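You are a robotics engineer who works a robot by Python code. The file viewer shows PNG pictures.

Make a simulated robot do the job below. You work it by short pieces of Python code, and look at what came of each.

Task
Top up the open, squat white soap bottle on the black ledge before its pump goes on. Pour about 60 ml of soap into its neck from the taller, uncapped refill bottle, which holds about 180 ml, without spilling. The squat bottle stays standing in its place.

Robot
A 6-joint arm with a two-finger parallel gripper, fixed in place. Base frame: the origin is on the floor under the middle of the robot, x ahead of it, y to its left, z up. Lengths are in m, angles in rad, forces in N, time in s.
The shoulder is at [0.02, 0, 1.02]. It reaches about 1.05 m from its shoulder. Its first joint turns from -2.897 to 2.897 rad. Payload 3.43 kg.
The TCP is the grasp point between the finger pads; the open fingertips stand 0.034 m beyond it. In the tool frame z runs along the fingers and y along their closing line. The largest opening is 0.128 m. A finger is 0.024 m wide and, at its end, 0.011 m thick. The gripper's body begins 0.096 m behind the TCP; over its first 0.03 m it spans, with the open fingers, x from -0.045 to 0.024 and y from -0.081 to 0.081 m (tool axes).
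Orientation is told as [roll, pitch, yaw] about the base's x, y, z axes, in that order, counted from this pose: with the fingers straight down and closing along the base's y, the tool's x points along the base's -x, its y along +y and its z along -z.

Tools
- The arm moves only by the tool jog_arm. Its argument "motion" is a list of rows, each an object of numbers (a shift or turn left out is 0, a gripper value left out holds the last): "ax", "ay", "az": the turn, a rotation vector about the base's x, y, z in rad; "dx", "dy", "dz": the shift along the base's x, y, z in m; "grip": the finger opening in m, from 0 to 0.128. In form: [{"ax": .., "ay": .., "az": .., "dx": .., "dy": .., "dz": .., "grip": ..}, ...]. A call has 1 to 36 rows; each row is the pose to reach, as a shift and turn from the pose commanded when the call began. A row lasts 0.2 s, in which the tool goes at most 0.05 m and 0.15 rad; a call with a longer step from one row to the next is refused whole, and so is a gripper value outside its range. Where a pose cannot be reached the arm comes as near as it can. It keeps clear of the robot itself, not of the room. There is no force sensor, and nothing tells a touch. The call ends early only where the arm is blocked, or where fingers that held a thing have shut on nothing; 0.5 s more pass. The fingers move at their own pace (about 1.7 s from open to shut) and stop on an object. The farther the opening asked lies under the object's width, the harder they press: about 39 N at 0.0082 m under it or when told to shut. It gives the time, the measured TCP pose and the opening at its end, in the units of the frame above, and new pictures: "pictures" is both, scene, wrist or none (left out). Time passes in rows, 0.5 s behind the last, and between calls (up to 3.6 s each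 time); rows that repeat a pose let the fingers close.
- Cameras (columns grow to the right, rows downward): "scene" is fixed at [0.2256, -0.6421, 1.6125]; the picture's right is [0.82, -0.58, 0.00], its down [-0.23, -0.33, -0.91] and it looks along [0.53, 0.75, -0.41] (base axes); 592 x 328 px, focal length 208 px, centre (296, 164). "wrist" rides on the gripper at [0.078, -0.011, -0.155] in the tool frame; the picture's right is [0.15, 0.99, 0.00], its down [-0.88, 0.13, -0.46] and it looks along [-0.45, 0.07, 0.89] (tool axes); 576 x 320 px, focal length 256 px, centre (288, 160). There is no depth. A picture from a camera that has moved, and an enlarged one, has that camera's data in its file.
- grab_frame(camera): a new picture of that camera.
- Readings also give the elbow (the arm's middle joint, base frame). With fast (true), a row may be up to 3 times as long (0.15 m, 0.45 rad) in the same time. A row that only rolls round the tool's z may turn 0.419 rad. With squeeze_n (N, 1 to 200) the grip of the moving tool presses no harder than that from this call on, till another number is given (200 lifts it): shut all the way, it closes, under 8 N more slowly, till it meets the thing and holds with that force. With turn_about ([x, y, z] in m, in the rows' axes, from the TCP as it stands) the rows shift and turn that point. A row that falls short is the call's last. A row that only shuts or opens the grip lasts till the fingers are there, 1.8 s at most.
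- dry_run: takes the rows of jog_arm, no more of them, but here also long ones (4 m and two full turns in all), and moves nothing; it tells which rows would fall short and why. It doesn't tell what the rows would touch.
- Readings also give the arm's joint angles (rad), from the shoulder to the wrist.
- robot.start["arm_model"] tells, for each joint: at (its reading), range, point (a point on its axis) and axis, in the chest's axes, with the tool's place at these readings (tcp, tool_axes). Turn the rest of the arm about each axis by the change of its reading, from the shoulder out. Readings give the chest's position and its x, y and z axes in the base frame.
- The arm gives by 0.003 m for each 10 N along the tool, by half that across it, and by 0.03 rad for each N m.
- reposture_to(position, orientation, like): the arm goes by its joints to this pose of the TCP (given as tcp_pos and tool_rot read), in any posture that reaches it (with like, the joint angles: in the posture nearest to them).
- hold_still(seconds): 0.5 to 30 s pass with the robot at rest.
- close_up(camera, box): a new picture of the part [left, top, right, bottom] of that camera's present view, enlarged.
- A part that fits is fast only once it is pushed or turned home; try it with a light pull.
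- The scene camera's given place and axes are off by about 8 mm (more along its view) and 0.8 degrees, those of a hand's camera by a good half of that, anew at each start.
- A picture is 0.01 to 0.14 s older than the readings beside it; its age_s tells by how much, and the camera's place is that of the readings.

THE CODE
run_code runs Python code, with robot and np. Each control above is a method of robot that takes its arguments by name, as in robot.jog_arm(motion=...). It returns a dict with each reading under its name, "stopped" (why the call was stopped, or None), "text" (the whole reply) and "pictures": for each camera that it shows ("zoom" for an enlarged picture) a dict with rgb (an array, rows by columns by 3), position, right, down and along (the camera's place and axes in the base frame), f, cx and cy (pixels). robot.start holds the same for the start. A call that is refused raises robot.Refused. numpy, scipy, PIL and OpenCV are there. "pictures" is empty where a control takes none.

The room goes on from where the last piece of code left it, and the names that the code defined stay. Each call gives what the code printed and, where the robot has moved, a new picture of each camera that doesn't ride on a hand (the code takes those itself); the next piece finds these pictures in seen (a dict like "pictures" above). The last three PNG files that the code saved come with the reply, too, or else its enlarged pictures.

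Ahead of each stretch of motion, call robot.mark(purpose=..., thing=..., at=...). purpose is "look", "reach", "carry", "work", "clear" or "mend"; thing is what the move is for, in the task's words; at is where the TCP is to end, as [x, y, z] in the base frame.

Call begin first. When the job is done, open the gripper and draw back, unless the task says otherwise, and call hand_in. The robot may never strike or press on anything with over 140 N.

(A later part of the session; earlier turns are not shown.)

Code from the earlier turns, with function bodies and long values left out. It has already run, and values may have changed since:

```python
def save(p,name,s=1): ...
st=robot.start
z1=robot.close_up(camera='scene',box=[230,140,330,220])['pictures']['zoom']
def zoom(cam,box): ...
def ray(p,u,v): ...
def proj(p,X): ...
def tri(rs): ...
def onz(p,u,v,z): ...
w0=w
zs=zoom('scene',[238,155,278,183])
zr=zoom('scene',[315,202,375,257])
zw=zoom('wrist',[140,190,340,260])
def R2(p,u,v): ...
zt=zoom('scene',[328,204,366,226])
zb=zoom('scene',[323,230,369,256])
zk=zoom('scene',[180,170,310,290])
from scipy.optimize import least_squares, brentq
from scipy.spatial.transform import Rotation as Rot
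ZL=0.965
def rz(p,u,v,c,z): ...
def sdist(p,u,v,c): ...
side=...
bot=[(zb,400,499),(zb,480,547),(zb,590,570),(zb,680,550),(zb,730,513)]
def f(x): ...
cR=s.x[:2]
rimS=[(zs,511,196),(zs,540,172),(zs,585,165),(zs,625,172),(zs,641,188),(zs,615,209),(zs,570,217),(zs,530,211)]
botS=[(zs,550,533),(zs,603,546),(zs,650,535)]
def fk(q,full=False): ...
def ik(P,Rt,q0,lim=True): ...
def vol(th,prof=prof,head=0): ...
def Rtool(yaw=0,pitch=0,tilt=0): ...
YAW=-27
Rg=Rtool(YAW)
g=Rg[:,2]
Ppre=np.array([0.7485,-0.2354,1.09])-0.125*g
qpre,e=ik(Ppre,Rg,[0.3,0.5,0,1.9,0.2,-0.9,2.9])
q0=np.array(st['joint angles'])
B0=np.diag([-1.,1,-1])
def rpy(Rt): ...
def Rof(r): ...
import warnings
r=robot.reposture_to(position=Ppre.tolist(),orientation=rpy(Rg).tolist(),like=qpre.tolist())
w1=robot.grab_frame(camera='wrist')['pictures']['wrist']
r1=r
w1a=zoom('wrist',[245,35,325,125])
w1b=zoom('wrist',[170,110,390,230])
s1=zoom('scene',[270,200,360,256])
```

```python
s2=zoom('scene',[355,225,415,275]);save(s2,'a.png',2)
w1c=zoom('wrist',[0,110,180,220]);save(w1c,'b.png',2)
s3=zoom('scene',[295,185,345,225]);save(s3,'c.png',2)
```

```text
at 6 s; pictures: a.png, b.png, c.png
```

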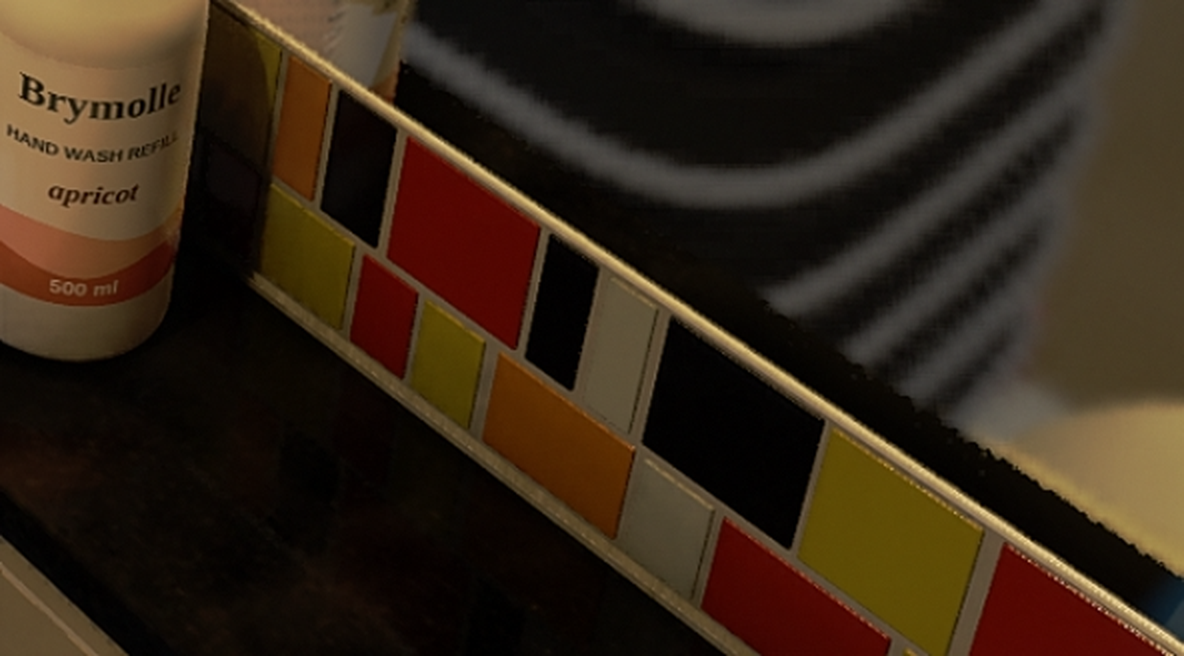

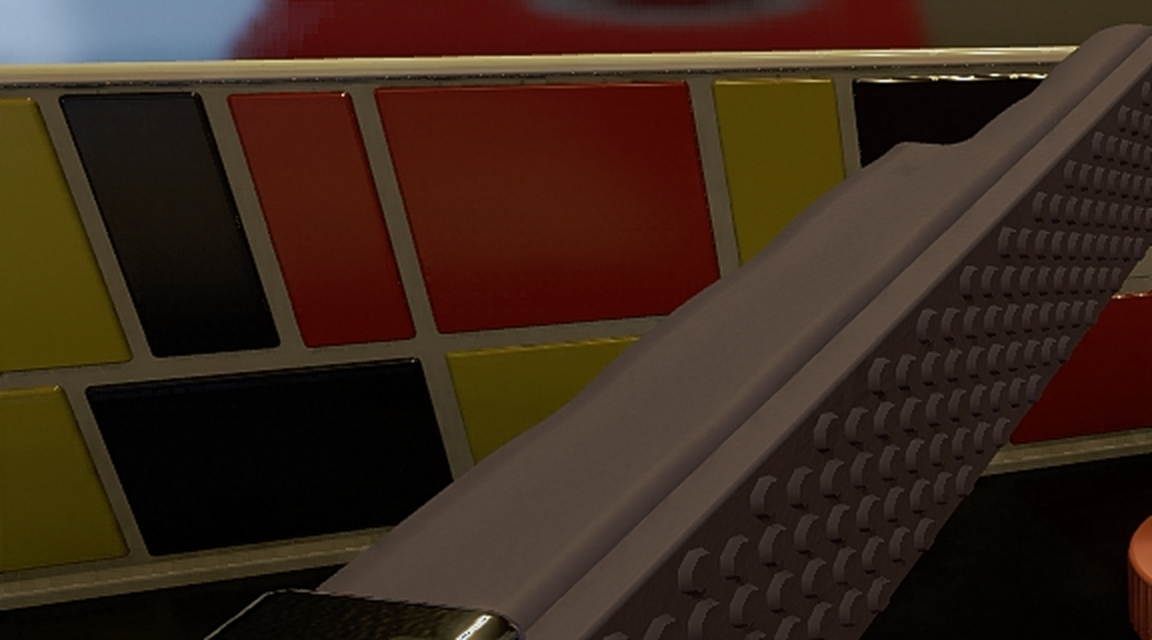

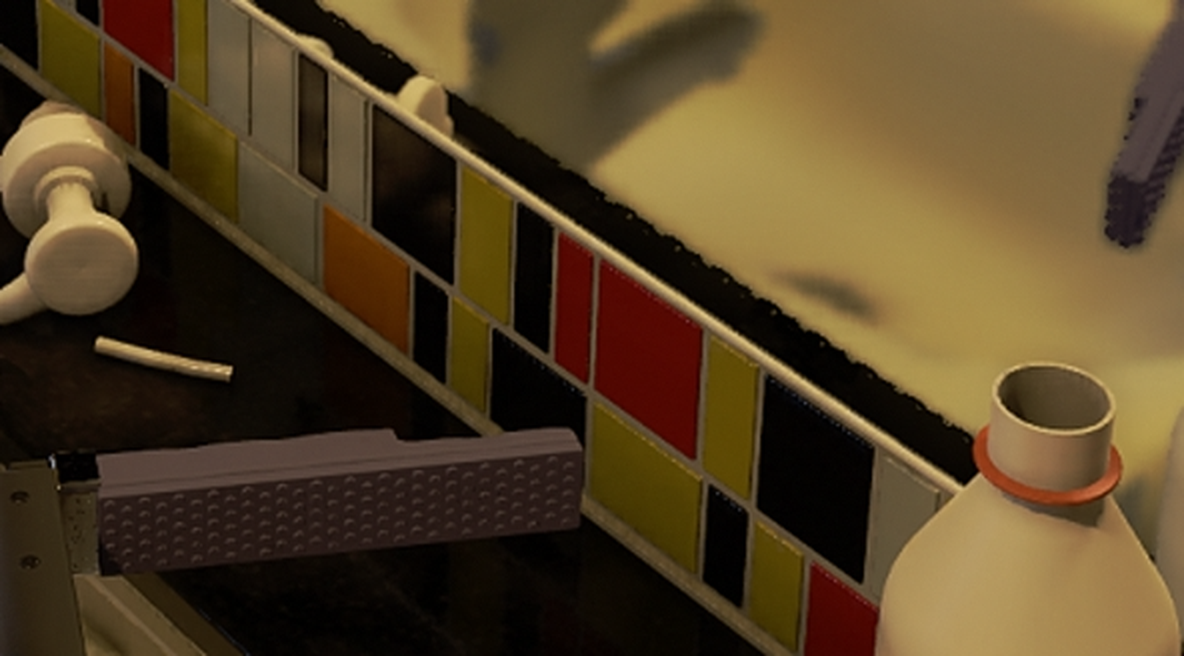

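```python
def isScene(p): return np.linalg.norm(np.array(p['position'])-[0.2256,-0.6421,1.6125])<1e-3
def corr(p,x):
    c=x[:6] if isScene(p) else x[6:12]
    M=np.array([p['right'],p['down'],p['along']]).T
    M2=M@Rot.from_rotvec(c[3:]).as_matrix()
    q=dict(p);q['position']=np.array(p['position'])+M@c[:3];q['right'],q['down'],q['along']=M2.T
    return q
def pose(r): return np.array(r['tcp_pos']),Rof(r['tool_rot'])
def T(r,v): P,Rt=pose(r);return P+Rt@np.array(v)
pts={
'mouth':[(zt,626,158),(w1a,647,90)],
'cap':[(zb,143,69),(w1b,207,496)],
'oTL':[(s2,501,352),(w1b,830,205)],'oTR':[(s2,634,448),(w1b,934,197)],'oBR':[(s2,614,538),(w1b,916,289)],'oBL':[(s2,483,440),(w1b,808,302)],
'rTR':[(s2,540,227),(w1b,880,52)],'rBR':[(s2,517,350),(w1b,851,192)],
'kTR':[(s2,824,422),(w1b,1078,47)],'kBL':[(s2,642,443),(w1b,943,184)],
'R2TL':[(s3,600,261),(w1c,374,88)],'R2TR':[(s3,702,328),(w1c,689,83)],'R2BL':[(s3,595,388),(w1c,438,334)],
'R3TL':[(s3,559,233),(w1c,228,94)],'g1BR':[(s3,509,326),(w1c,132,360)],'g2BR':[(s3,485,413),(w1c,128,556)],
'stick':[(s3,97,344),(zw,862,379)],'stick2':[(s3,231,374),(zw,759,411)],'tile':[(zr,124,398),(zw,437,190)],'drain':[(zk,512,451),(w0,704,178)],
}
known=[(w1b,174,37,T(r1,[0.012,-0.064,0.034])),(w1b,176,189,T(r1,[-0.012,-0.064,0.034])),(w1b,1054,157,T(r1,[0.012,0.064,0.034])),(w1b,1011,291,T(r1,[-0.012,0.064,0.034])),
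(s3,583,446,T(r1,[0.012,-0.064,0.034])),(s3,580,527,T(r1,[-0.012,-0.064,0.034])),(s1,757,498,T(r1,[-0.012,0.075,0.034])),(s1,752,416,T(r1,[0.012,0.064,0.034])),
(z1,89,443,T(st,[0.012,-0.075,0.034])),(z1,150,427,T(st,[-0.012,-0.075,0.034]))]
def res_obs(p,u,v,X,x,sig):
    q=corr(p,x);d=(X-q['position'])@q['along']
    return (proj(q,X)-[u/2,v/2])/q['f']*d/sig
def BA(verbose=True):
    names=list(pts)
    X0=np.concatenate([tri([R2(*o) for o in pts[n]])[0] for n in names])
    pri=np.array([.006,.006,.012,.01,.01,.01,.003,.003,.006,.006,.006,.006])
    def f(x):
        out=[x[:12]/pri]
        for i,n in enumerate(names):
            for o in pts[n]: out.append(res_obs(*o,x[12+3*i:15+3*i],x,0.002 if n=='drain' else 0.0007))
        for k in known: out.append(res_obs(*k,x,0.001 if isScene(k[0]) else 0.0007))
        return np.concatenate(out)
    s=least_squares(f,np.r_[np.zeros(12),X0],loss='soft_l1')
    P={n:s.x[12+3*i:15+3*i] for i,n in enumerate(names)}
    if verbose:
        print(s.x[:12])
        for n in names: print(n,P[n],[np.round(res_obs(*o,P[n],s.x,0.001),1) for o in pts[n]])
        print([np.round(res_obs(*k,s.x,0.001),1) for k in known])
    return s.x[:12],P
cal,PP=BA()
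```

```text
[ 0.0005 -0.0054  0.0008 -0.0003  0.002   0.0067  0.0007 -0.0022  0.0063  0.     -0.0031  0.0024]
mouth [ 0.7497 -0.2335  1.1521] [array([-0. , -0.1]), array([0. , 0.1])]
cap [ 0.741  -0.1507  0.9851] [array([ 0.1, -0.3]), array([0.1, 0.3])]
oTL [ 0.802  -0.3492  1.0085] [array([ 0.1, -0.3]), array([0.1, 0.3])]
oTR [ 0.8021 -0.3901  1.0085] [array([-0. ,  0.1]), array([-0. , -0.1])]
oBR [ 0.8003 -0.3912  0.9762] [array([-0.2,  0.5]), array([-0.2, -0.6])]
oBL [ 0.8019 -0.3493  0.9747] [array([ 0.1, -0.1]), array([0.1, 0.1])]
rTR [ 0.8011 -0.3531  1.0581] [array([ 0., -0.]), array([0., 0.])]
rBR [ 0.8004 -0.3542  1.0139] [array([-0.1,  0.3]), array([-0.1, -0.3])]
kTR [ 0.8019 -0.4333  1.0578] [array([ 0.1, -0.2]), array([0.1, 0.2])]
kBL [ 0.8016 -0.3921  1.0129] [array([ 0.1, -0.2]), array([0.1, 0.2])]
R2TL [ 0.7992 -0.0304  1.0586] [array([-0. , -0.2]), array([0.1, 0.2])]
R2TR [ 0.7998 -0.0725  1.0584] [array([0. , 0.4]), array([-0.2, -0.3])]
R2BL [ 0.8004 -0.0299  1.013 ] [array([0. , 0.1]), array([-0.1, -0.1])]
R3TL [ 0.7989 -0.0128  1.0584] [array([0., 0.]), array([-0., -0.])]
g1BR [0.8005 0.0094 1.0127] [array([0., 0.]), array([-0., -0.])]
g2BR [0.8003 0.0188 0.9751] [array([0., 0.]), array([-0., -0.])]
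stick [0.7262 0.1235 0.9719] [array([ 0.3, -0.5]), array([-0. , -0.6])]
stick2 [0.7502 0.0838 0.9726] [array([-0.1,  0.1]), array([0. , 0.2])]
tile [ 0.6896 -0.0606  0.9297] [array([-0.2,  0.2]), array([-0. ,  0.3])]
drain [0.417  0.2493 0.7242] [array([-0.3,  0.1]), array([-0.1,  0.3])]
[array([ 0.2, -0.4]), array([ 0.1, -0.1]), array([-0. , -0.4]), array([-0.3,  0.8]), array([-0. ,  0.6]), array([-0.3,  0.3]), array([0.2, 0.4]), array([-0. , -1.9]), array([0.5, 0.4]), array([-0.6, -0.6])]
at 6 s; pictures: none, as the robot has not moved
```

```python
def Cc(l): return [(corr(p,cal),u,v) for p,u,v in l]
sideW=[(w1b,442,40),(w1b,430,170),(w1b,420,300),(w1b,409,420),(w1b,762,50),(w1b,736,180),(w1b,711,310),(w1b,684,450),(w1a,356,600),(w1a,794,600)]
botW=[(w1b,450,512),(w1b,500,535),(w1b,556,544),(w1b,610,536),(w1b,650,517)]
neckW=[(w1a,550,90),(w1a,539,180),(w1a,740,120),(w1a,726,210)]
def f(x):
    c=x[:2];R,zl,rn,rb=x[2:6]
    return np.r_[[sdist(*s,c)-R for s in Cc(side+sideW)],[rz(*s,c,zl+0.002)[0]-rb for s in Cc(bot+botW)],[sdist(*s,c)-rn for s in Cc(neckW)],0.3*(rb-R+0.002)]
s=least_squares(f,[0.755,-0.24,0.034,0.965,0.013,0.032]);print(s.x,np.round(s.fun*1000,1))
cR=s.x[:2]
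silL=[(w1a,533,230),(w1a,527,260),(w1a,518,275),(w1a,490,311),(w1a,450,362),(w1a,410,414),(w1a,385,452),(w1a,370,487),(w1a,363,520),(w1a,359,560),(w1a,356,600)]
silR=[(w1a,718,255),(w1a,716,285),(w1a,720,303),(w1a,738,352),(w1a,760,412),(w1a,783,474),(w1a,795,513),(w1a,800,550),(w1a,798,580),(w1a,794,605),(w1a,789,635)]
for L in (silL,silR):
    out=[]
    for p,u,v in Cc(L):
        o,d=R2(p,u,v);t=((PP['mouth'][:2]-o[:2])@d[:2])/(d[:2]@d[:2]);X=o+t*d;out.append([(PP['mouth'][2]-X[2])*1000,np.linalg.norm(X[:2]-PP['mouth'][:2])*1000])
    print(np.round(out,1).T)
print([sdist(*s,PP['mouth']) for s in Cc([(w1a,552,76),(w1a,742,106),(w1a,560,77),(w1a,733,104)])])
print('ledge',onz(corr(w1b,cal),200/2,402/2,0.968),onz(corr(w1b,cal),900/2,310/2,0.968))
cmdP,cmdR=Ppre.copy(),Rg.copy()
def rows(poses):
    out=[]
    for ps in poses:
        P,Rt=ps[:2];d=np.array(P)-cmdP;a=Rot.from_matrix(Rt@cmdR.T).as_rotvec()
        row=dict(zip(['dx','dy','dz','ax','ay','az'],map(float,np.r_[d,a])))
        if len(ps)>2: row['grip']=float(ps[2])
        out.append(row)
    return out
def go(poses,**kw):
    global cmdP,cmdR
    r=robot.jog_arm(motion=rows(poses),**kw)
    cmdP,cmdR=np.array(poses[-1][0],float),poses[-1][1]
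    P,Rt=pose(r)
    print('t',r['time'],'stopped',r['stopped'],'P',P,'err mm',(P-cmdP)*1000,'deg',np.degrees(Rot.from_matrix(Rt@cmdR.T).as_rotvec()),'gap',r['finger_gap'],r['joint angles'])
    return r
def ss(t): return t*t*(3-2*t)
Pg=np.r_[cR,1.074]-0.014*g
app=[(Ppre+(Pg-Ppre)*ss(t),Rg,0.086) for t in np.linspace(0,1,9)[1:]]
print(robot.dry_run(motion=rows(app))['text'])
print('left tip',Pg+Rg@[0,-0.054,0.034])
```

```text
[ 0.7504 -0.2341  0.0339  0.971   0.0134  0.0333] [ 0.9  0.5  0.3 -0.3  0.3  0.3  0.1 -0.1  0.7 -0.1 -0.2 -0.1 -0.4 -0.4 -0.6 -0.5 -0.2  0.1 -0.1 -0.2  0.1  0.4  0.9  0.4  0.2 -0.5 -0.2  0.  -0.6 -0.6  0.1
  0.1 -0.2 -0.1  0.4]
[[20.4 24.5 26.8 32.3 40.2 48.4 54.4 59.9 65.1 71.4 77.8]
 [13.3 13.6 14.6 18.  23.  28.1 31.2 32.9 33.6 33.6 33.5]]
[[19.8 23.9 26.2 32.6 40.5 48.8 54.1 59.5 64.1 68.1 73. ]
 [13.4 13.8 14.8 18.6 23.4 28.4 31.3 33.2 33.8 33.9 34.1]]
[np.float64(0.01325677238158111), np.float64(0.01327845507724601), np.float64(0.012150143957889372), np.float64(0.012006664053016765)]
ledge [ 0.8018 -0.1615  0.968 ] [ 0.8005 -0.3874  0.968 ]
every row is in reach
left tip [ 0.7927 -0.195   1.074 ]
at 6 s; pictures: scene
```

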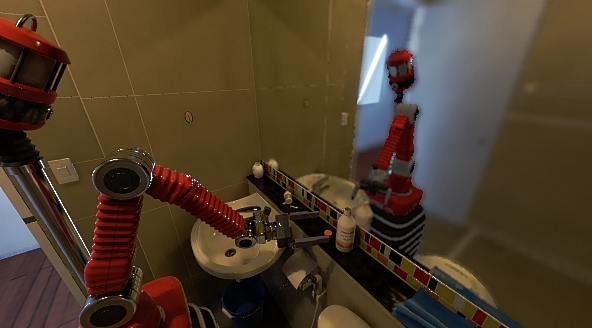

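```python
Pg=np.r_[cR-[0.0005,0.0003],1.073]-0.016*g
app=[(Ppre+(Pg-Ppre)*ss(t),Rg,0.083) for t in np.linspace(0,1,9)[1:]]
robot.mark(purpose='reach',thing='refill bottle',at=Pg.tolist())
r2=go(app+[(Pg,Rg,0.0)],squeeze_n=28,pictures='wrist')
w2=r2['pictures']['wrist'];save(w2,'a.png',2)
s4=zoom('scene',[300,200,390,256]);save(s4,'b.png',2)
```

```text
t 9.7 stopped None P [ 0.736  -0.2263  1.0725] err mm [ 0.3977  0.7862 -0.5   ] deg [-0.2175  0.0039 -0.2388] gap 0.0663 [0.222, 0.471, 0.0, 1.976, 0.325, -0.904, 2.932]
at 10 s; pictures: scene, a.png, b.png
```

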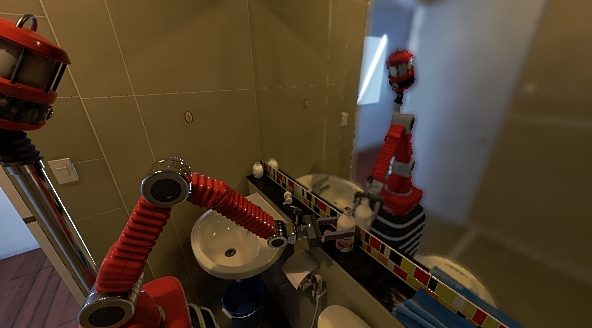

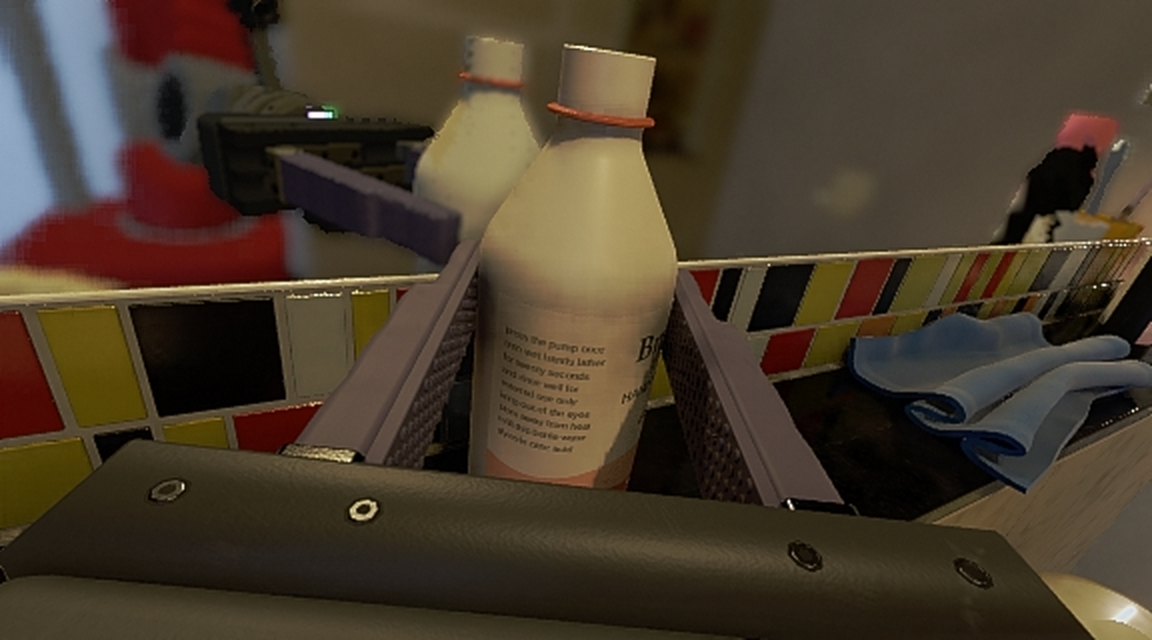

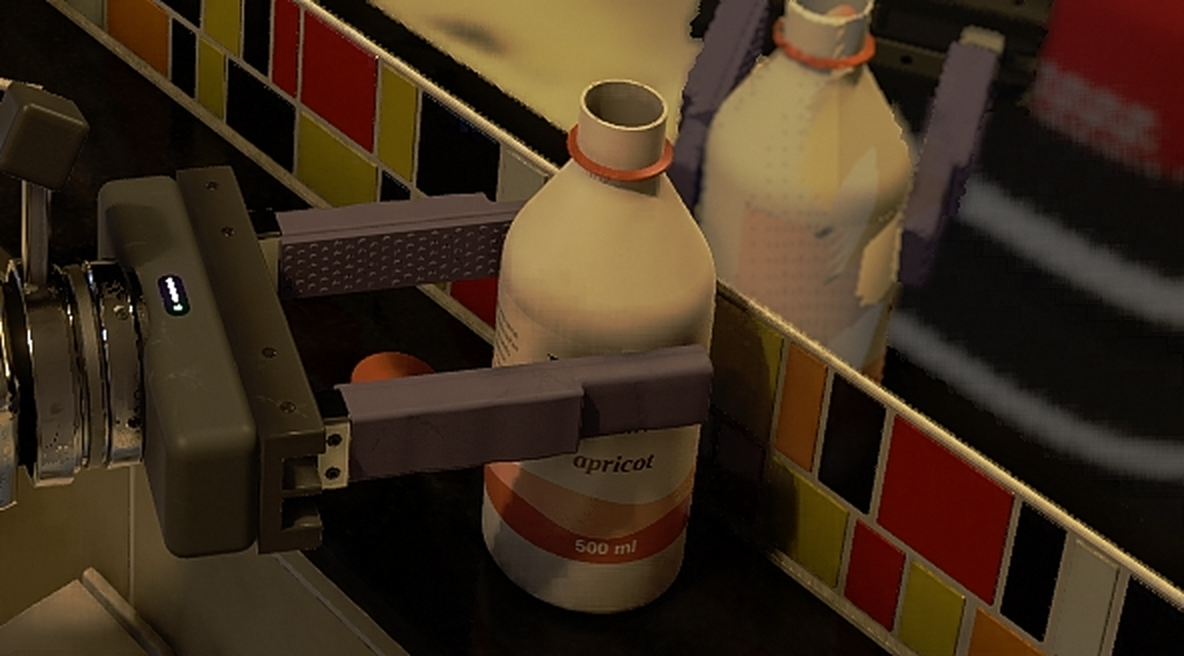

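```python
w2a=zoom('wrist',[230,12,350,150]);save(w2a,'a.png',2)
w2b=zoom('wrist',[255,15,350,70]);save(w2b,'b.png',2)
ZL=0.969
def gS(x):
    return np.r_[[rz(*s,x[:2],ZL+x[2])[0]-x[3] for s in Cc(rimS)],[rz(*s,x[:2],ZL+0.002)[0]-x[4] for s in Cc(botS)],1*(x[4]-0.022)]
q=least_squares(gS,[0.735,0.53,0.11,0.019,0.025]);print(q.x)
zsc=corr(zs,cal);zkc=corr(zk,cal)
print('corner',onz(zsc,322/2,492/2,ZL),onz(zsc,480/2,441/2,ZL),onz(zsc,790/2,472/2,ZL))
o,d=R2(zsc,660,103);print('trim end',o+d*(0.80-o[0])/d[0])
sc=corr(st['pictures']['scene'],cal)
for u,v in [(188,117),(64,171)]:
    o,d=ray(sc,u,v);print('on side wall',o+d*(0.585-o[1])/d[1])
s5=zoom('scene',[150,90,290,190]);save(s5,'c.png',2)
```

```text
[0.7412 0.5247 0.1027 0.0179 0.0212]
corner [0.6809 0.5877 0.969 ] [0.7324 0.5912 0.969 ] [0.7975 0.5189 0.969 ]
trim end [0.8    0.593  1.0607]
on side wall [0.4    0.585  1.4033]
on side wall [-0.1188  0.585   1.2358]
at 10 s; pictures: a.png, b.png, c.png
```

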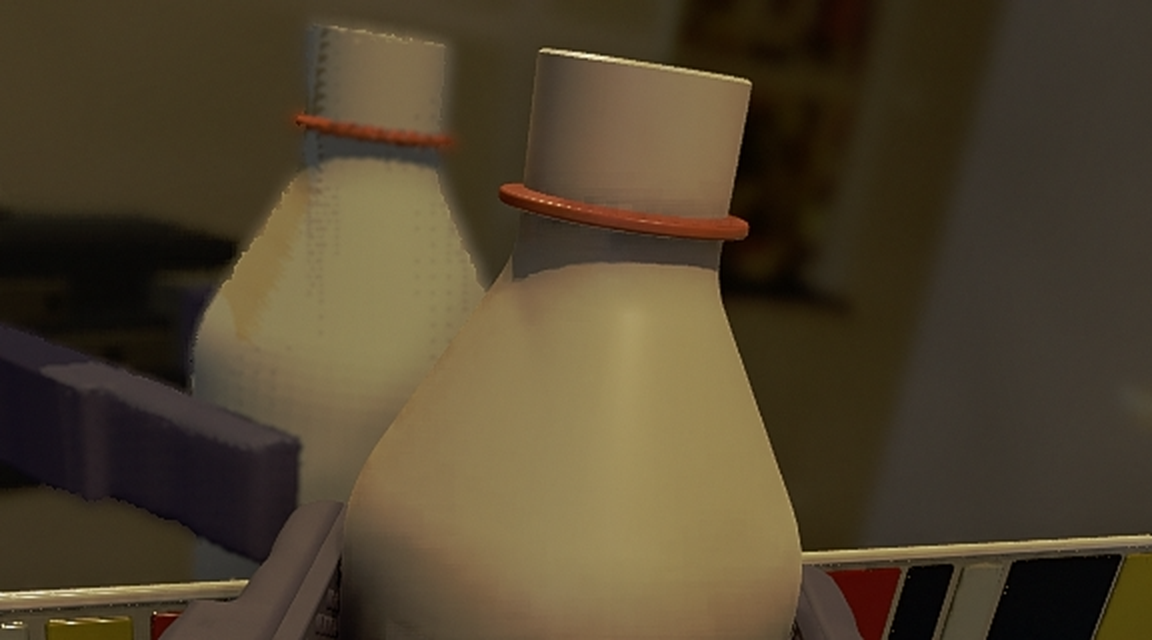

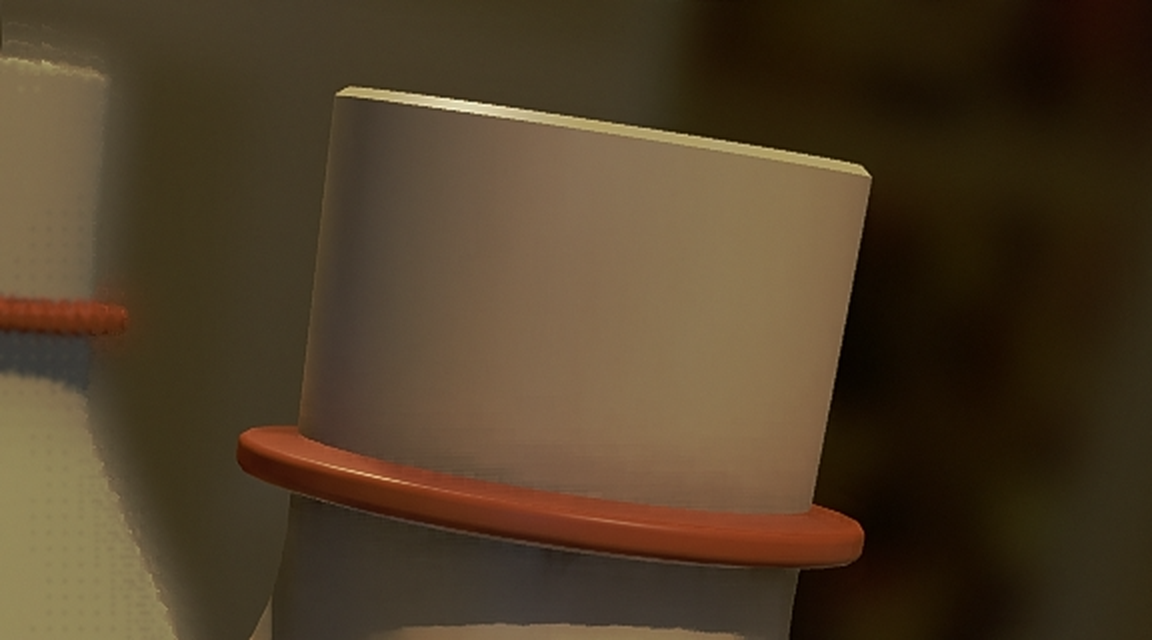

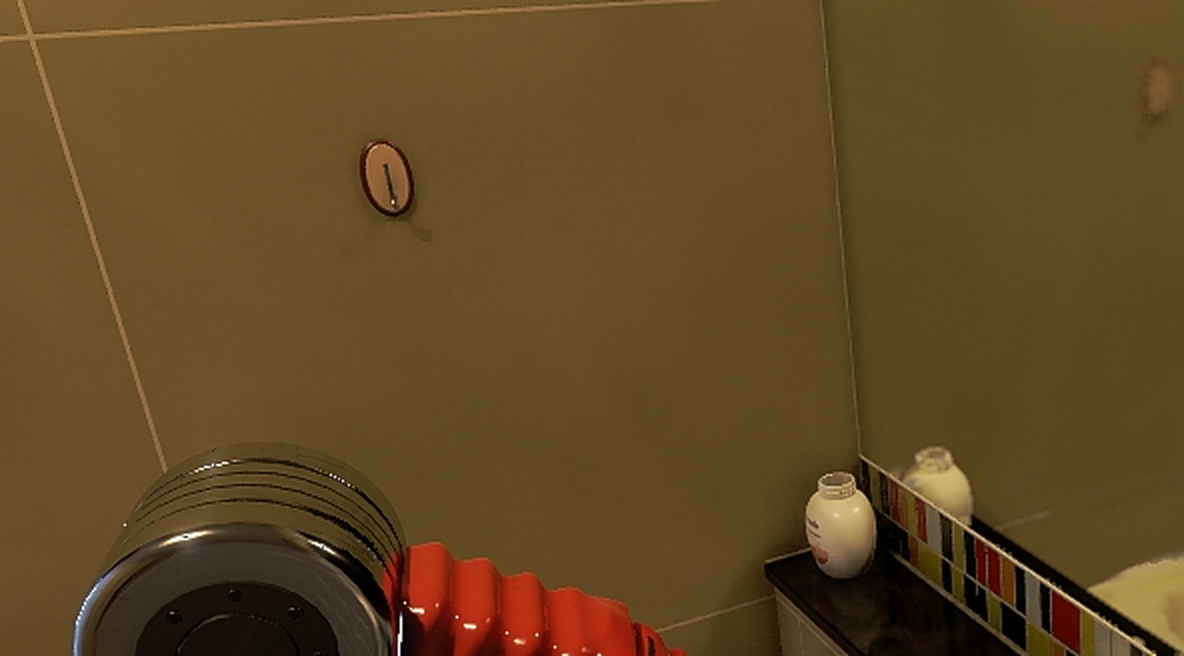

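```python
P2,Rt2=pose(r2)
mouthW,e=tri([R2(corr(w2b,cal),604,124),R2(corr(s4,cal),624,105)]);print(mouthW,e)
mT=Rt2.T@(mouthW-P2); aT=Rt2.T@[0,0,1.];print('mouth in tool',mT,'axis',aT)
L2=[(w2b,335,98),(w2b,299,422),(w2b,289,500),(w2b,281,565),(w2b,270,598),(w2a,490,285),(w2a,450,340),(w2a,410,394),(w2a,375,443),(w2a,356,480),(w2a,345,518),(w2a,342,560),(w2,478,330),(w2,472,460)]
R2_=[(w2b,872,177),(w2b,815,500),(w2b,800,572),(w2b,791,630),(w2a,723,305),(w2a,745,365),(w2a,770,432),(w2a,790,487),(w2a,799,520),(w2a,803,560),(w2a,797,605),(w2,661,350),(w2,630,480)]
for L in (L2,R2_):
    out=[]
    for p,u,v in Cc(L):
        o,d=R2(p,u,v);t=((mouthW[:2]-o[:2])@d[:2])/(d[:2]@d[:2]);X=o+t*d;out.append([(mouthW[2]-X[2])*1000,np.linalg.norm(X[:2]-mouthW[:2])*1000])
    print(np.round(out,1).T)
wc=corr(w2,cal)
camT={k:Rt2.T@(np.array(wc[k])-(P2 if k=='position' else 0)) for k in ('position','right','down','along')}
def camAt(P,Rt):
    q={k:Rt@v+(P if k=='position' else 0) for k,v in camT.items()};q.update(f=255.9,cx=288,cy=160);return q
outer=np.array([[0,.0134],[.0168,.0134],[.017,.0165],[.0195,.0165],[.0196,.0134],[.025,.0136],[.048,.028],[.054,.0312],[.06,.033],[.065,.0338],[.1,.0338],[.14,.0338],[.183,.0338]])
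def bottlePts():
    e1=np.cross(aT,[0,0,1.]);e1/=np.linalg.norm(e1);e2=np.cross(aT,e1)
    ds=np.unique(np.r_[outer[:,0],np.arange(0,0.07,0.002)]);an=np.linspace(0,2*np.pi,36,endpoint=False)
    return np.array([mT-aT*d+np.interp(d,*outer.T)*(np.cos(a)*e1+np.sin(a)*e2) for d in ds for a in an])
BP=bottlePts()
import itertools
GP=np.array(list(itertools.product([-.045,.03],[-.081,.081],[-.096,-.16]))+list(itertools.product([-.012,.012],[-.05,.05],[.034,-.096]))+list(itertools.product([.06,.112],[-.035,.013],[-.145,-.195])))
NK=np.array([0.741,0.525,1.072])
def check(P,Rt,q0):
    q,e=ik(P,Rt,q0);W=fk(q,True)[2][5]
    A=np.r_[BP,GP]@Rt.T+P
    return q,e,A[:,0].max(),A[:,1].max(),A[:,2].min(),W
for P,a in [([0.70,0.39,1.17],(0,30,0)),([0.70,0.39,1.17],(0,40,0)),([0.70,0.40,1.17],(0,40,15)),([0.70,0.39,1.17],(0,25,30)),([0.71,0.42,1.20],(0,15,50)),([0.71,0.43,1.23],(0,0,60)),([0.71,0.43,1.17],(0,0,60))]:
  for mode in (0,):
    Rt=Rot.from_euler('y',a[1],degrees=True).as_matrix()@Rtool(a[0],0,a[2]);c=camAt(np.array(P),Rt);d=NK-c['position']
    print(P,a,'px',(proj(c,NK)*2).round(),'elev',round(np.degrees(np.arctan2(-d[2],np.hypot(*d[:2])))),'tilt',round(np.degrees(np.arccos((Rt@aT)[2]))),[np.round(k,3) for k in check(np.array(P),Rt,[-0.7,0.6,0,1.6,0.9,-0.9,2])])
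```

```text
[ 0.7499 -0.2312  1.1527] [np.float64(0.0005461126112082554), np.float64(0.0005461126112081796)]
mouth in tool [ 0.0801 -0.0018  0.0148] axis [1.     0.0034 0.0017]
[[  0.4  15.   18.7  21.9  23.5  28.   35.6  43.3  50.4  55.8  61.4  67.7  92.2 152.9]
 [ 13.4  13.3  13.3  13.3  13.7  16.1  20.5  25.2  29.3  31.6  32.7  32.8  31.7  30.6]]
[[ -0.   14.7  18.2  21.   25.8  32.8  40.7  47.4  51.5  56.9  63.5  88.2 149. ]
 [ 12.9  13.2  13.2  13.3  14.7  19.1  24.3  28.6  30.9  32.7  33.5  34.2  35.2]]
[0.7, 0.39, 1.17] (0, 30, 0) px [300. 326.] elev 53 tilt 30 [array([-0.702,  0.444,  0.   ,  1.394,  2.073, -0.692,  1.351]), np.float64(0.0), np.float64(0.764), np.float64(0.471), np.float64(1.057), array([0.483, 0.39 , 1.296])]
[0.7, 0.39, 1.17] (0, 40, 0) px [306. 291.] elev 57 tilt 40 [array([-0.676,  0.487,  0.   ,  1.24 ,  2.418, -0.809,  1.024]), np.float64(0.0), np.float64(0.773), np.float64(0.471), np.float64(1.06), array([0.508, 0.39 , 1.331])]
[0.7, 0.4, 1.17] (0, 40, 15) px [303. 228.] elev 60 tilt 42 [array([-0.688,  0.505,  0.   ,  1.211,  2.417, -0.825,  0.765]), np.float64(0.0), np.float64(0.771), np.float64(0.486), np.float64(1.061), array([0.508, 0.4  , 1.331])]
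[0.7, 0.39, 1.17] (0, 25, 30) px [236. 188.] elev 51 tilt 38 [array([-0.713,  0.434,  0.   ,  1.459,  1.872, -0.669,  1.021]), np.float64(0.0), np.float64(0.755), np.float64(0.476), np.float64(1.061), array([0.473, 0.39 , 1.276])]
[0.71, 0.42, 1.2] (0, 15, 50) px [205. 194.] elev 51 tilt 51 [array([-0.755,  0.483,  0.   ,  1.412,  1.603, -0.724,  0.894]), np.float64(0.0), np.float64(0.76), np.float64(0.528), np.float64(1.104), array([0.468, 0.42 , 1.265])]
[0.71, 0.43, 1.23] (0, 0, 60) px [ 67. 212.] elev 46 tilt 60 [array([-0.777,  0.509,  0.   ,  1.461,  1.194, -0.853,  1.065]), np.float64(0.0), np.float64(0.758), np.float64(0.544), np.float64(1.137), array([0.459, 0.43 , 1.23 ])]
[0.71, 0.43, 1.17] (0, 0, 60) px [202. 147.] elev 35 tilt 60 [array([-0.777,  0.564,  0.   ,  1.53 ,  1.1  , -0.905,  1.212]), np.float64(0.0), np.float64(0.758), np.float64(0.544), np.float64(1.077), array([0.459, 0.43 , 1.17 ])]
at 10 s; pictures: none, as the robot has not moved
```

```python
def bez(C,t):
    C=[np.array(c,float) for c in C]
    while len(C)>1: C=[a*(1-t)+b*t for a,b in zip(C,C[1:])]
    return C[0]
def Rypt(yaw,pitch,tilt): return (Rot.from_euler('z',yaw,degrees=True)*Rot.from_euler('y',pitch,degrees=True)).as_matrix()@Rtool(0,0,tilt)
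PA=np.array([0.712,0.415,1.175]);aA=(0,30,25)
Cp=[Pg,Pg+[-0.015,0.004,0.12],[0.66,0.1,1.175],PA]
path=[]
N=24
for t in np.linspace(0,1,N+1)[1:]:
    u=ss(t);P=bez(Cp,u);k=(P[1]-Pg[1])/(PA[1]-Pg[1])
    path.append((P,Rypt(YAW*(1-k),aA[1]*k**1.5,aA[2]*k**1.5)))
def audit(path,q,show=True):
    pv=(cmdP,cmdR)
    for ps in path:
        P,Rt=ps[:2]
        q,e,mx,my,mz,W=check(P,Rt,q)
        print(P.round(3),'step %.3f %.2f'%(np.linalg.norm(P-pv[0]),Rot.from_matrix(Rt@pv[1].T).magnitude()),q.round(2),'e %.4f maxx %.3f maxy %.3f minz %.3f'%(e,mx,my,mz));pv=(P,Rt)
audit(path,r2['joint angles'])
print(robot.dry_run(motion=rows(path))['text'])
```

```text
[ 0.735 -0.227  1.075] step 0.002 0.00 [ 0.22  0.47  0.    1.98  0.32 -0.9   2.94] e 0.0000 maxx 0.788 maxy -0.082 minz 0.972
[ 0.735 -0.226  1.08 ] step 0.005 0.00 [ 0.22  0.46  0.    1.98  0.32 -0.89  2.94] e 0.0000 maxx 0.788 maxy -0.082 minz 0.977
[ 0.733 -0.225  1.088] step 0.008 0.00 [ 0.22  0.44  0.    1.98  0.32 -0.88  2.93] e 0.0000 maxx 0.786 maxy -0.080 minz 0.985
[ 0.732 -0.221  1.097] step 0.011 0.00 [ 0.22  0.42  0.    1.98  0.33 -0.86  2.92] e 0.0000 maxx 0.784 maxy -0.077 minz 0.994
[ 0.729 -0.214  1.108] step 0.013 0.01 [ 0.21  0.39  0.    1.99  0.34 -0.84  2.91] e 0.0000 maxx 0.782 maxy -0.070 minz 1.005
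[ 0.726 -0.203  1.12 ] step 0.016 0.01 [ 0.19  0.36  0.    2.    0.36 -0.82  2.89] e 0.0000 maxx 0.778 maxy -0.060 minz 1.017
[ 0.722 -0.187  1.131] step 0.020 0.01 [ 0.16  0.33  0.    2.02  0.39 -0.8   2.86] e 0.0000 maxx 0.774 maxy -0.045 minz 1.028
[ 0.717 -0.165  1.141] step 0.024 0.02 [ 0.13  0.29  0.    2.04  0.43 -0.78  2.82] e 0.0000 maxx 0.769 maxy -0.025 minz 1.037
[ 0.713 -0.138  1.15 ] step 0.029 0.03 [ 0.08  0.25  0.    2.05  0.48 -0.76  2.77] e 0.0000 maxx 0.764 maxy 0.000 minz 1.046
[ 0.708 -0.105  1.158] step 0.035 0.03 [ 0.02  0.22  0.    2.07  0.54 -0.74  2.7 ] e 0.0000 maxx 0.758 maxy 0.031 minz 1.053
[ 0.703 -0.066  1.164] step 0.039 0.04 [-0.05  0.18  0.    2.07  0.63 -0.72  2.61] e 0.0000 maxx 0.753 maxy 0.066 minz 1.058
[ 0.699 -0.023  1.169] step 0.044 0.05 [-0.13  0.16  0.    2.07  0.74 -0.7   2.5 ] e 0.0000 maxx 0.748 maxy 0.106 minz 1.061
[0.695 0.024 1.172] step 0.047 0.06 [-0.22  0.15  0.    2.05  0.86 -0.68  2.37] e 0.0000 maxx 0.745 maxy 0.149 minz 1.063
[0.693 0.074 1.174] step 0.049 0.07 [-0.3   0.15  0.    2.02  1.   -0.66  2.22] e 0.0000 maxx 0.743 maxy 0.194 minz 1.064
[0.691 0.124 1.175] step 0.050 0.07 [-0.39  0.16  0.    1.97  1.15 -0.65  2.05] e 0.0000 maxx 0.743 maxy 0.239 minz 1.064
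[0.692 0.174 1.176] step 0.050 0.08 [-0.47  0.19  0.    1.9   1.3  -0.65  1.88] e 0.0000 maxx 0.743 maxy 0.285 minz 1.064
[0.693 0.223 1.176] step 0.048 0.08 [-0.53  0.23  0.    1.81  1.45 -0.64  1.7 ] e 0.0000 maxx 0.746 maxy 0.329 minz 1.063
[0.695 0.268 1.176] step 0.046 0.08 [-0.59  0.28  0.    1.72  1.6  -0.65  1.52] e 0.0000 maxx 0.750 maxy 0.370 minz 1.063
[0.699 0.309 1.175] step 0.041 0.07 [-0.63  0.33  0.    1.62  1.74 -0.66  1.35] e 0.0000 maxx 0.756 maxy 0.407 minz 1.063
[0.702 0.345 1.175] step 0.036 0.06 [-0.67  0.38  0.    1.52  1.87 -0.67  1.19] e 0.0000 maxx 0.761 maxy 0.439 minz 1.063
[0.706 0.374 1.175] step 0.030 0.05 [-0.69  0.43  0.    1.43  1.97 -0.69  1.06] e 0.0000 maxx 0.766 maxy 0.465 minz 1.064
[0.709 0.396 1.175] step 0.022 0.04 [-0.71  0.47  0.    1.35  2.05 -0.71  0.95] e 0.0000 maxx 0.769 maxy 0.485 minz 1.065
[0.711 0.41  1.175] step 0.014 0.03 [-0.72  0.5   0.    1.3   2.1  -0.73  0.89] e 0.0000 maxx 0.772 maxy 0.497 minz 1.065
[0.712 0.415 1.175] step 0.005 0.01 [-0.72  0.51  0.    1.28  2.12 -0.73  0.86] e 0.0000 maxx 0.773 maxy 0.501 minz 1.065
every row is in reach
at 10 s; pictures: scene
```

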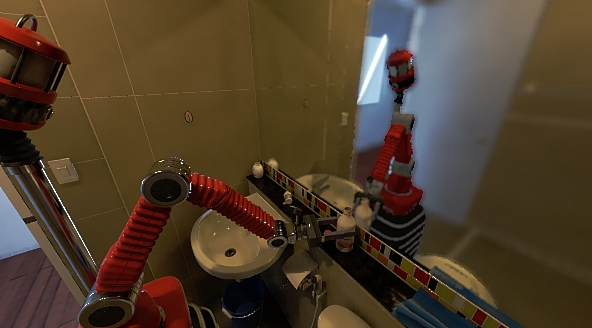

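```python
path=[];N=27
for t in np.linspace(0,1,N+1)[1:]:
    u=ss(t);P=bez(Cp,u);k=(P[1]-Pg[1])/(PA[1]-Pg[1])
    path.append((P,Rypt(YAW*(1-k),aA[1]*k**1.5,aA[2]*k**1.5)))
robot.mark(purpose='carry',thing='refill bottle',at=PA.tolist())
r3=go(path,pictures='wrist')
w3=robot.grab_frame(camera='wrist')['pictures']['wrist'];save(w3,'a.png',2)
u,v=proj(corr(w3,cal),NK);print(u,v)
w3a=zoom('wrist',[u-50,v-30,u+50,v+30]);save(w3a,'b.png',2)
s6=zoom('scene',[225,125,295,185]);save(s6,'c.png',2)
```

```text
t 15.4 stopped None P [0.7117 0.4142 1.173 ] err mm [-0.3 -0.8 -2. ] deg [-0.0751 -0.0299 -0.1499] gap 0.0663 [-0.717, 0.51, 0.0, 1.276, 2.121, -0.731, 0.857]
143.82432112061736 127.11713631170201
at 15 s; pictures: scene, a.png, b.png, c.png
```

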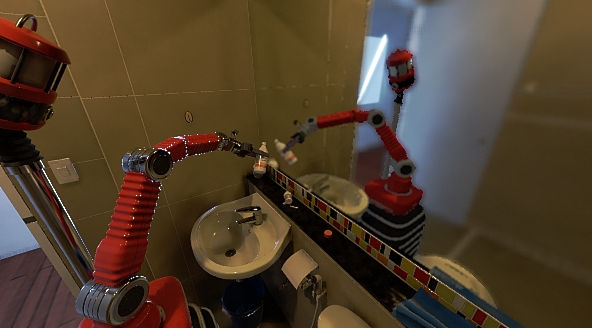

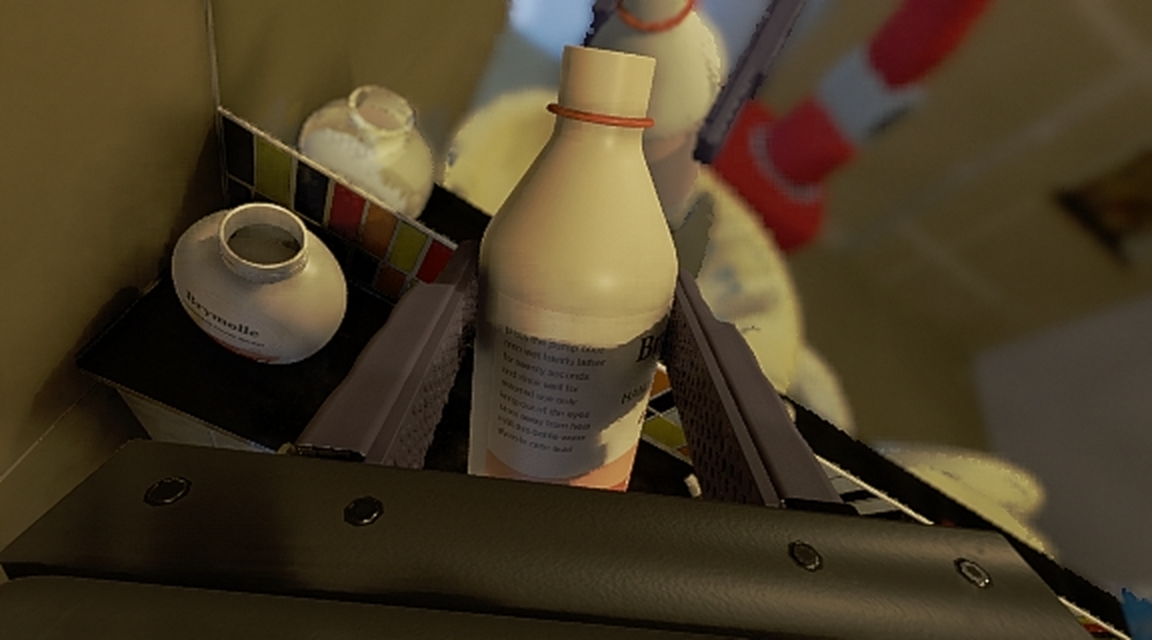

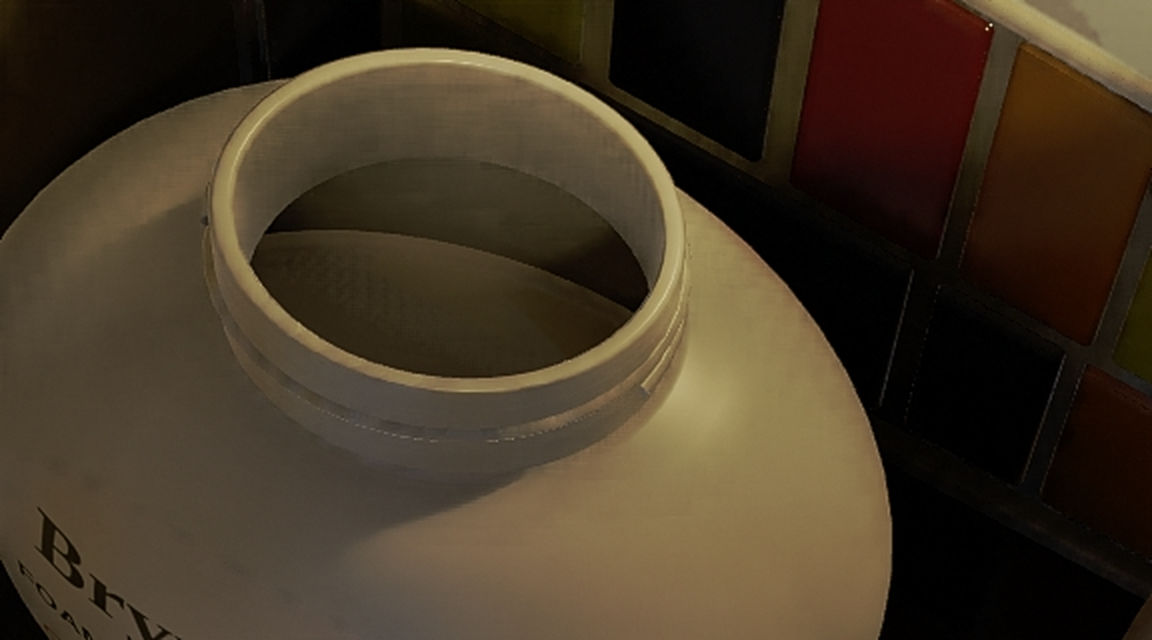

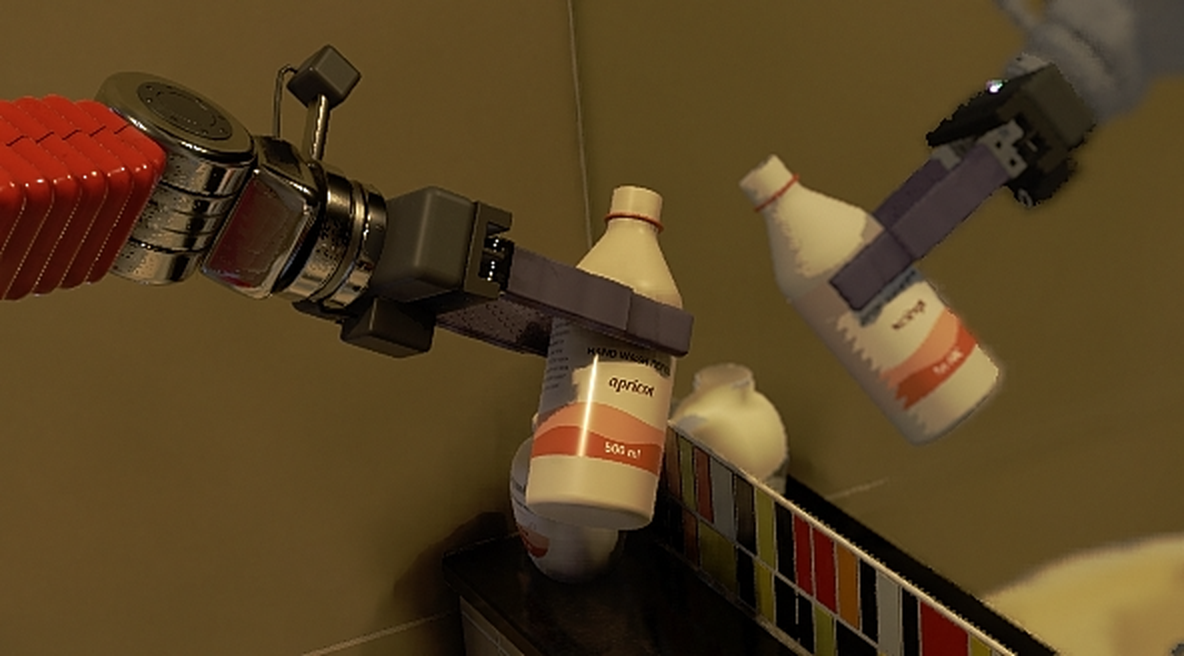

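```python
w3b=zoom('wrist',[30,45,240,195]);save(w3b,'a.png',2)
w3c=zoom('wrist',[255,15,350,70]);save(w3c,'b.png',2)
w3d=zoom('wrist',[225,110,350,250]);save(w3d,'c.png',2)
```

```text
at 15 s; pictures: a.png, b.png, c.png
```

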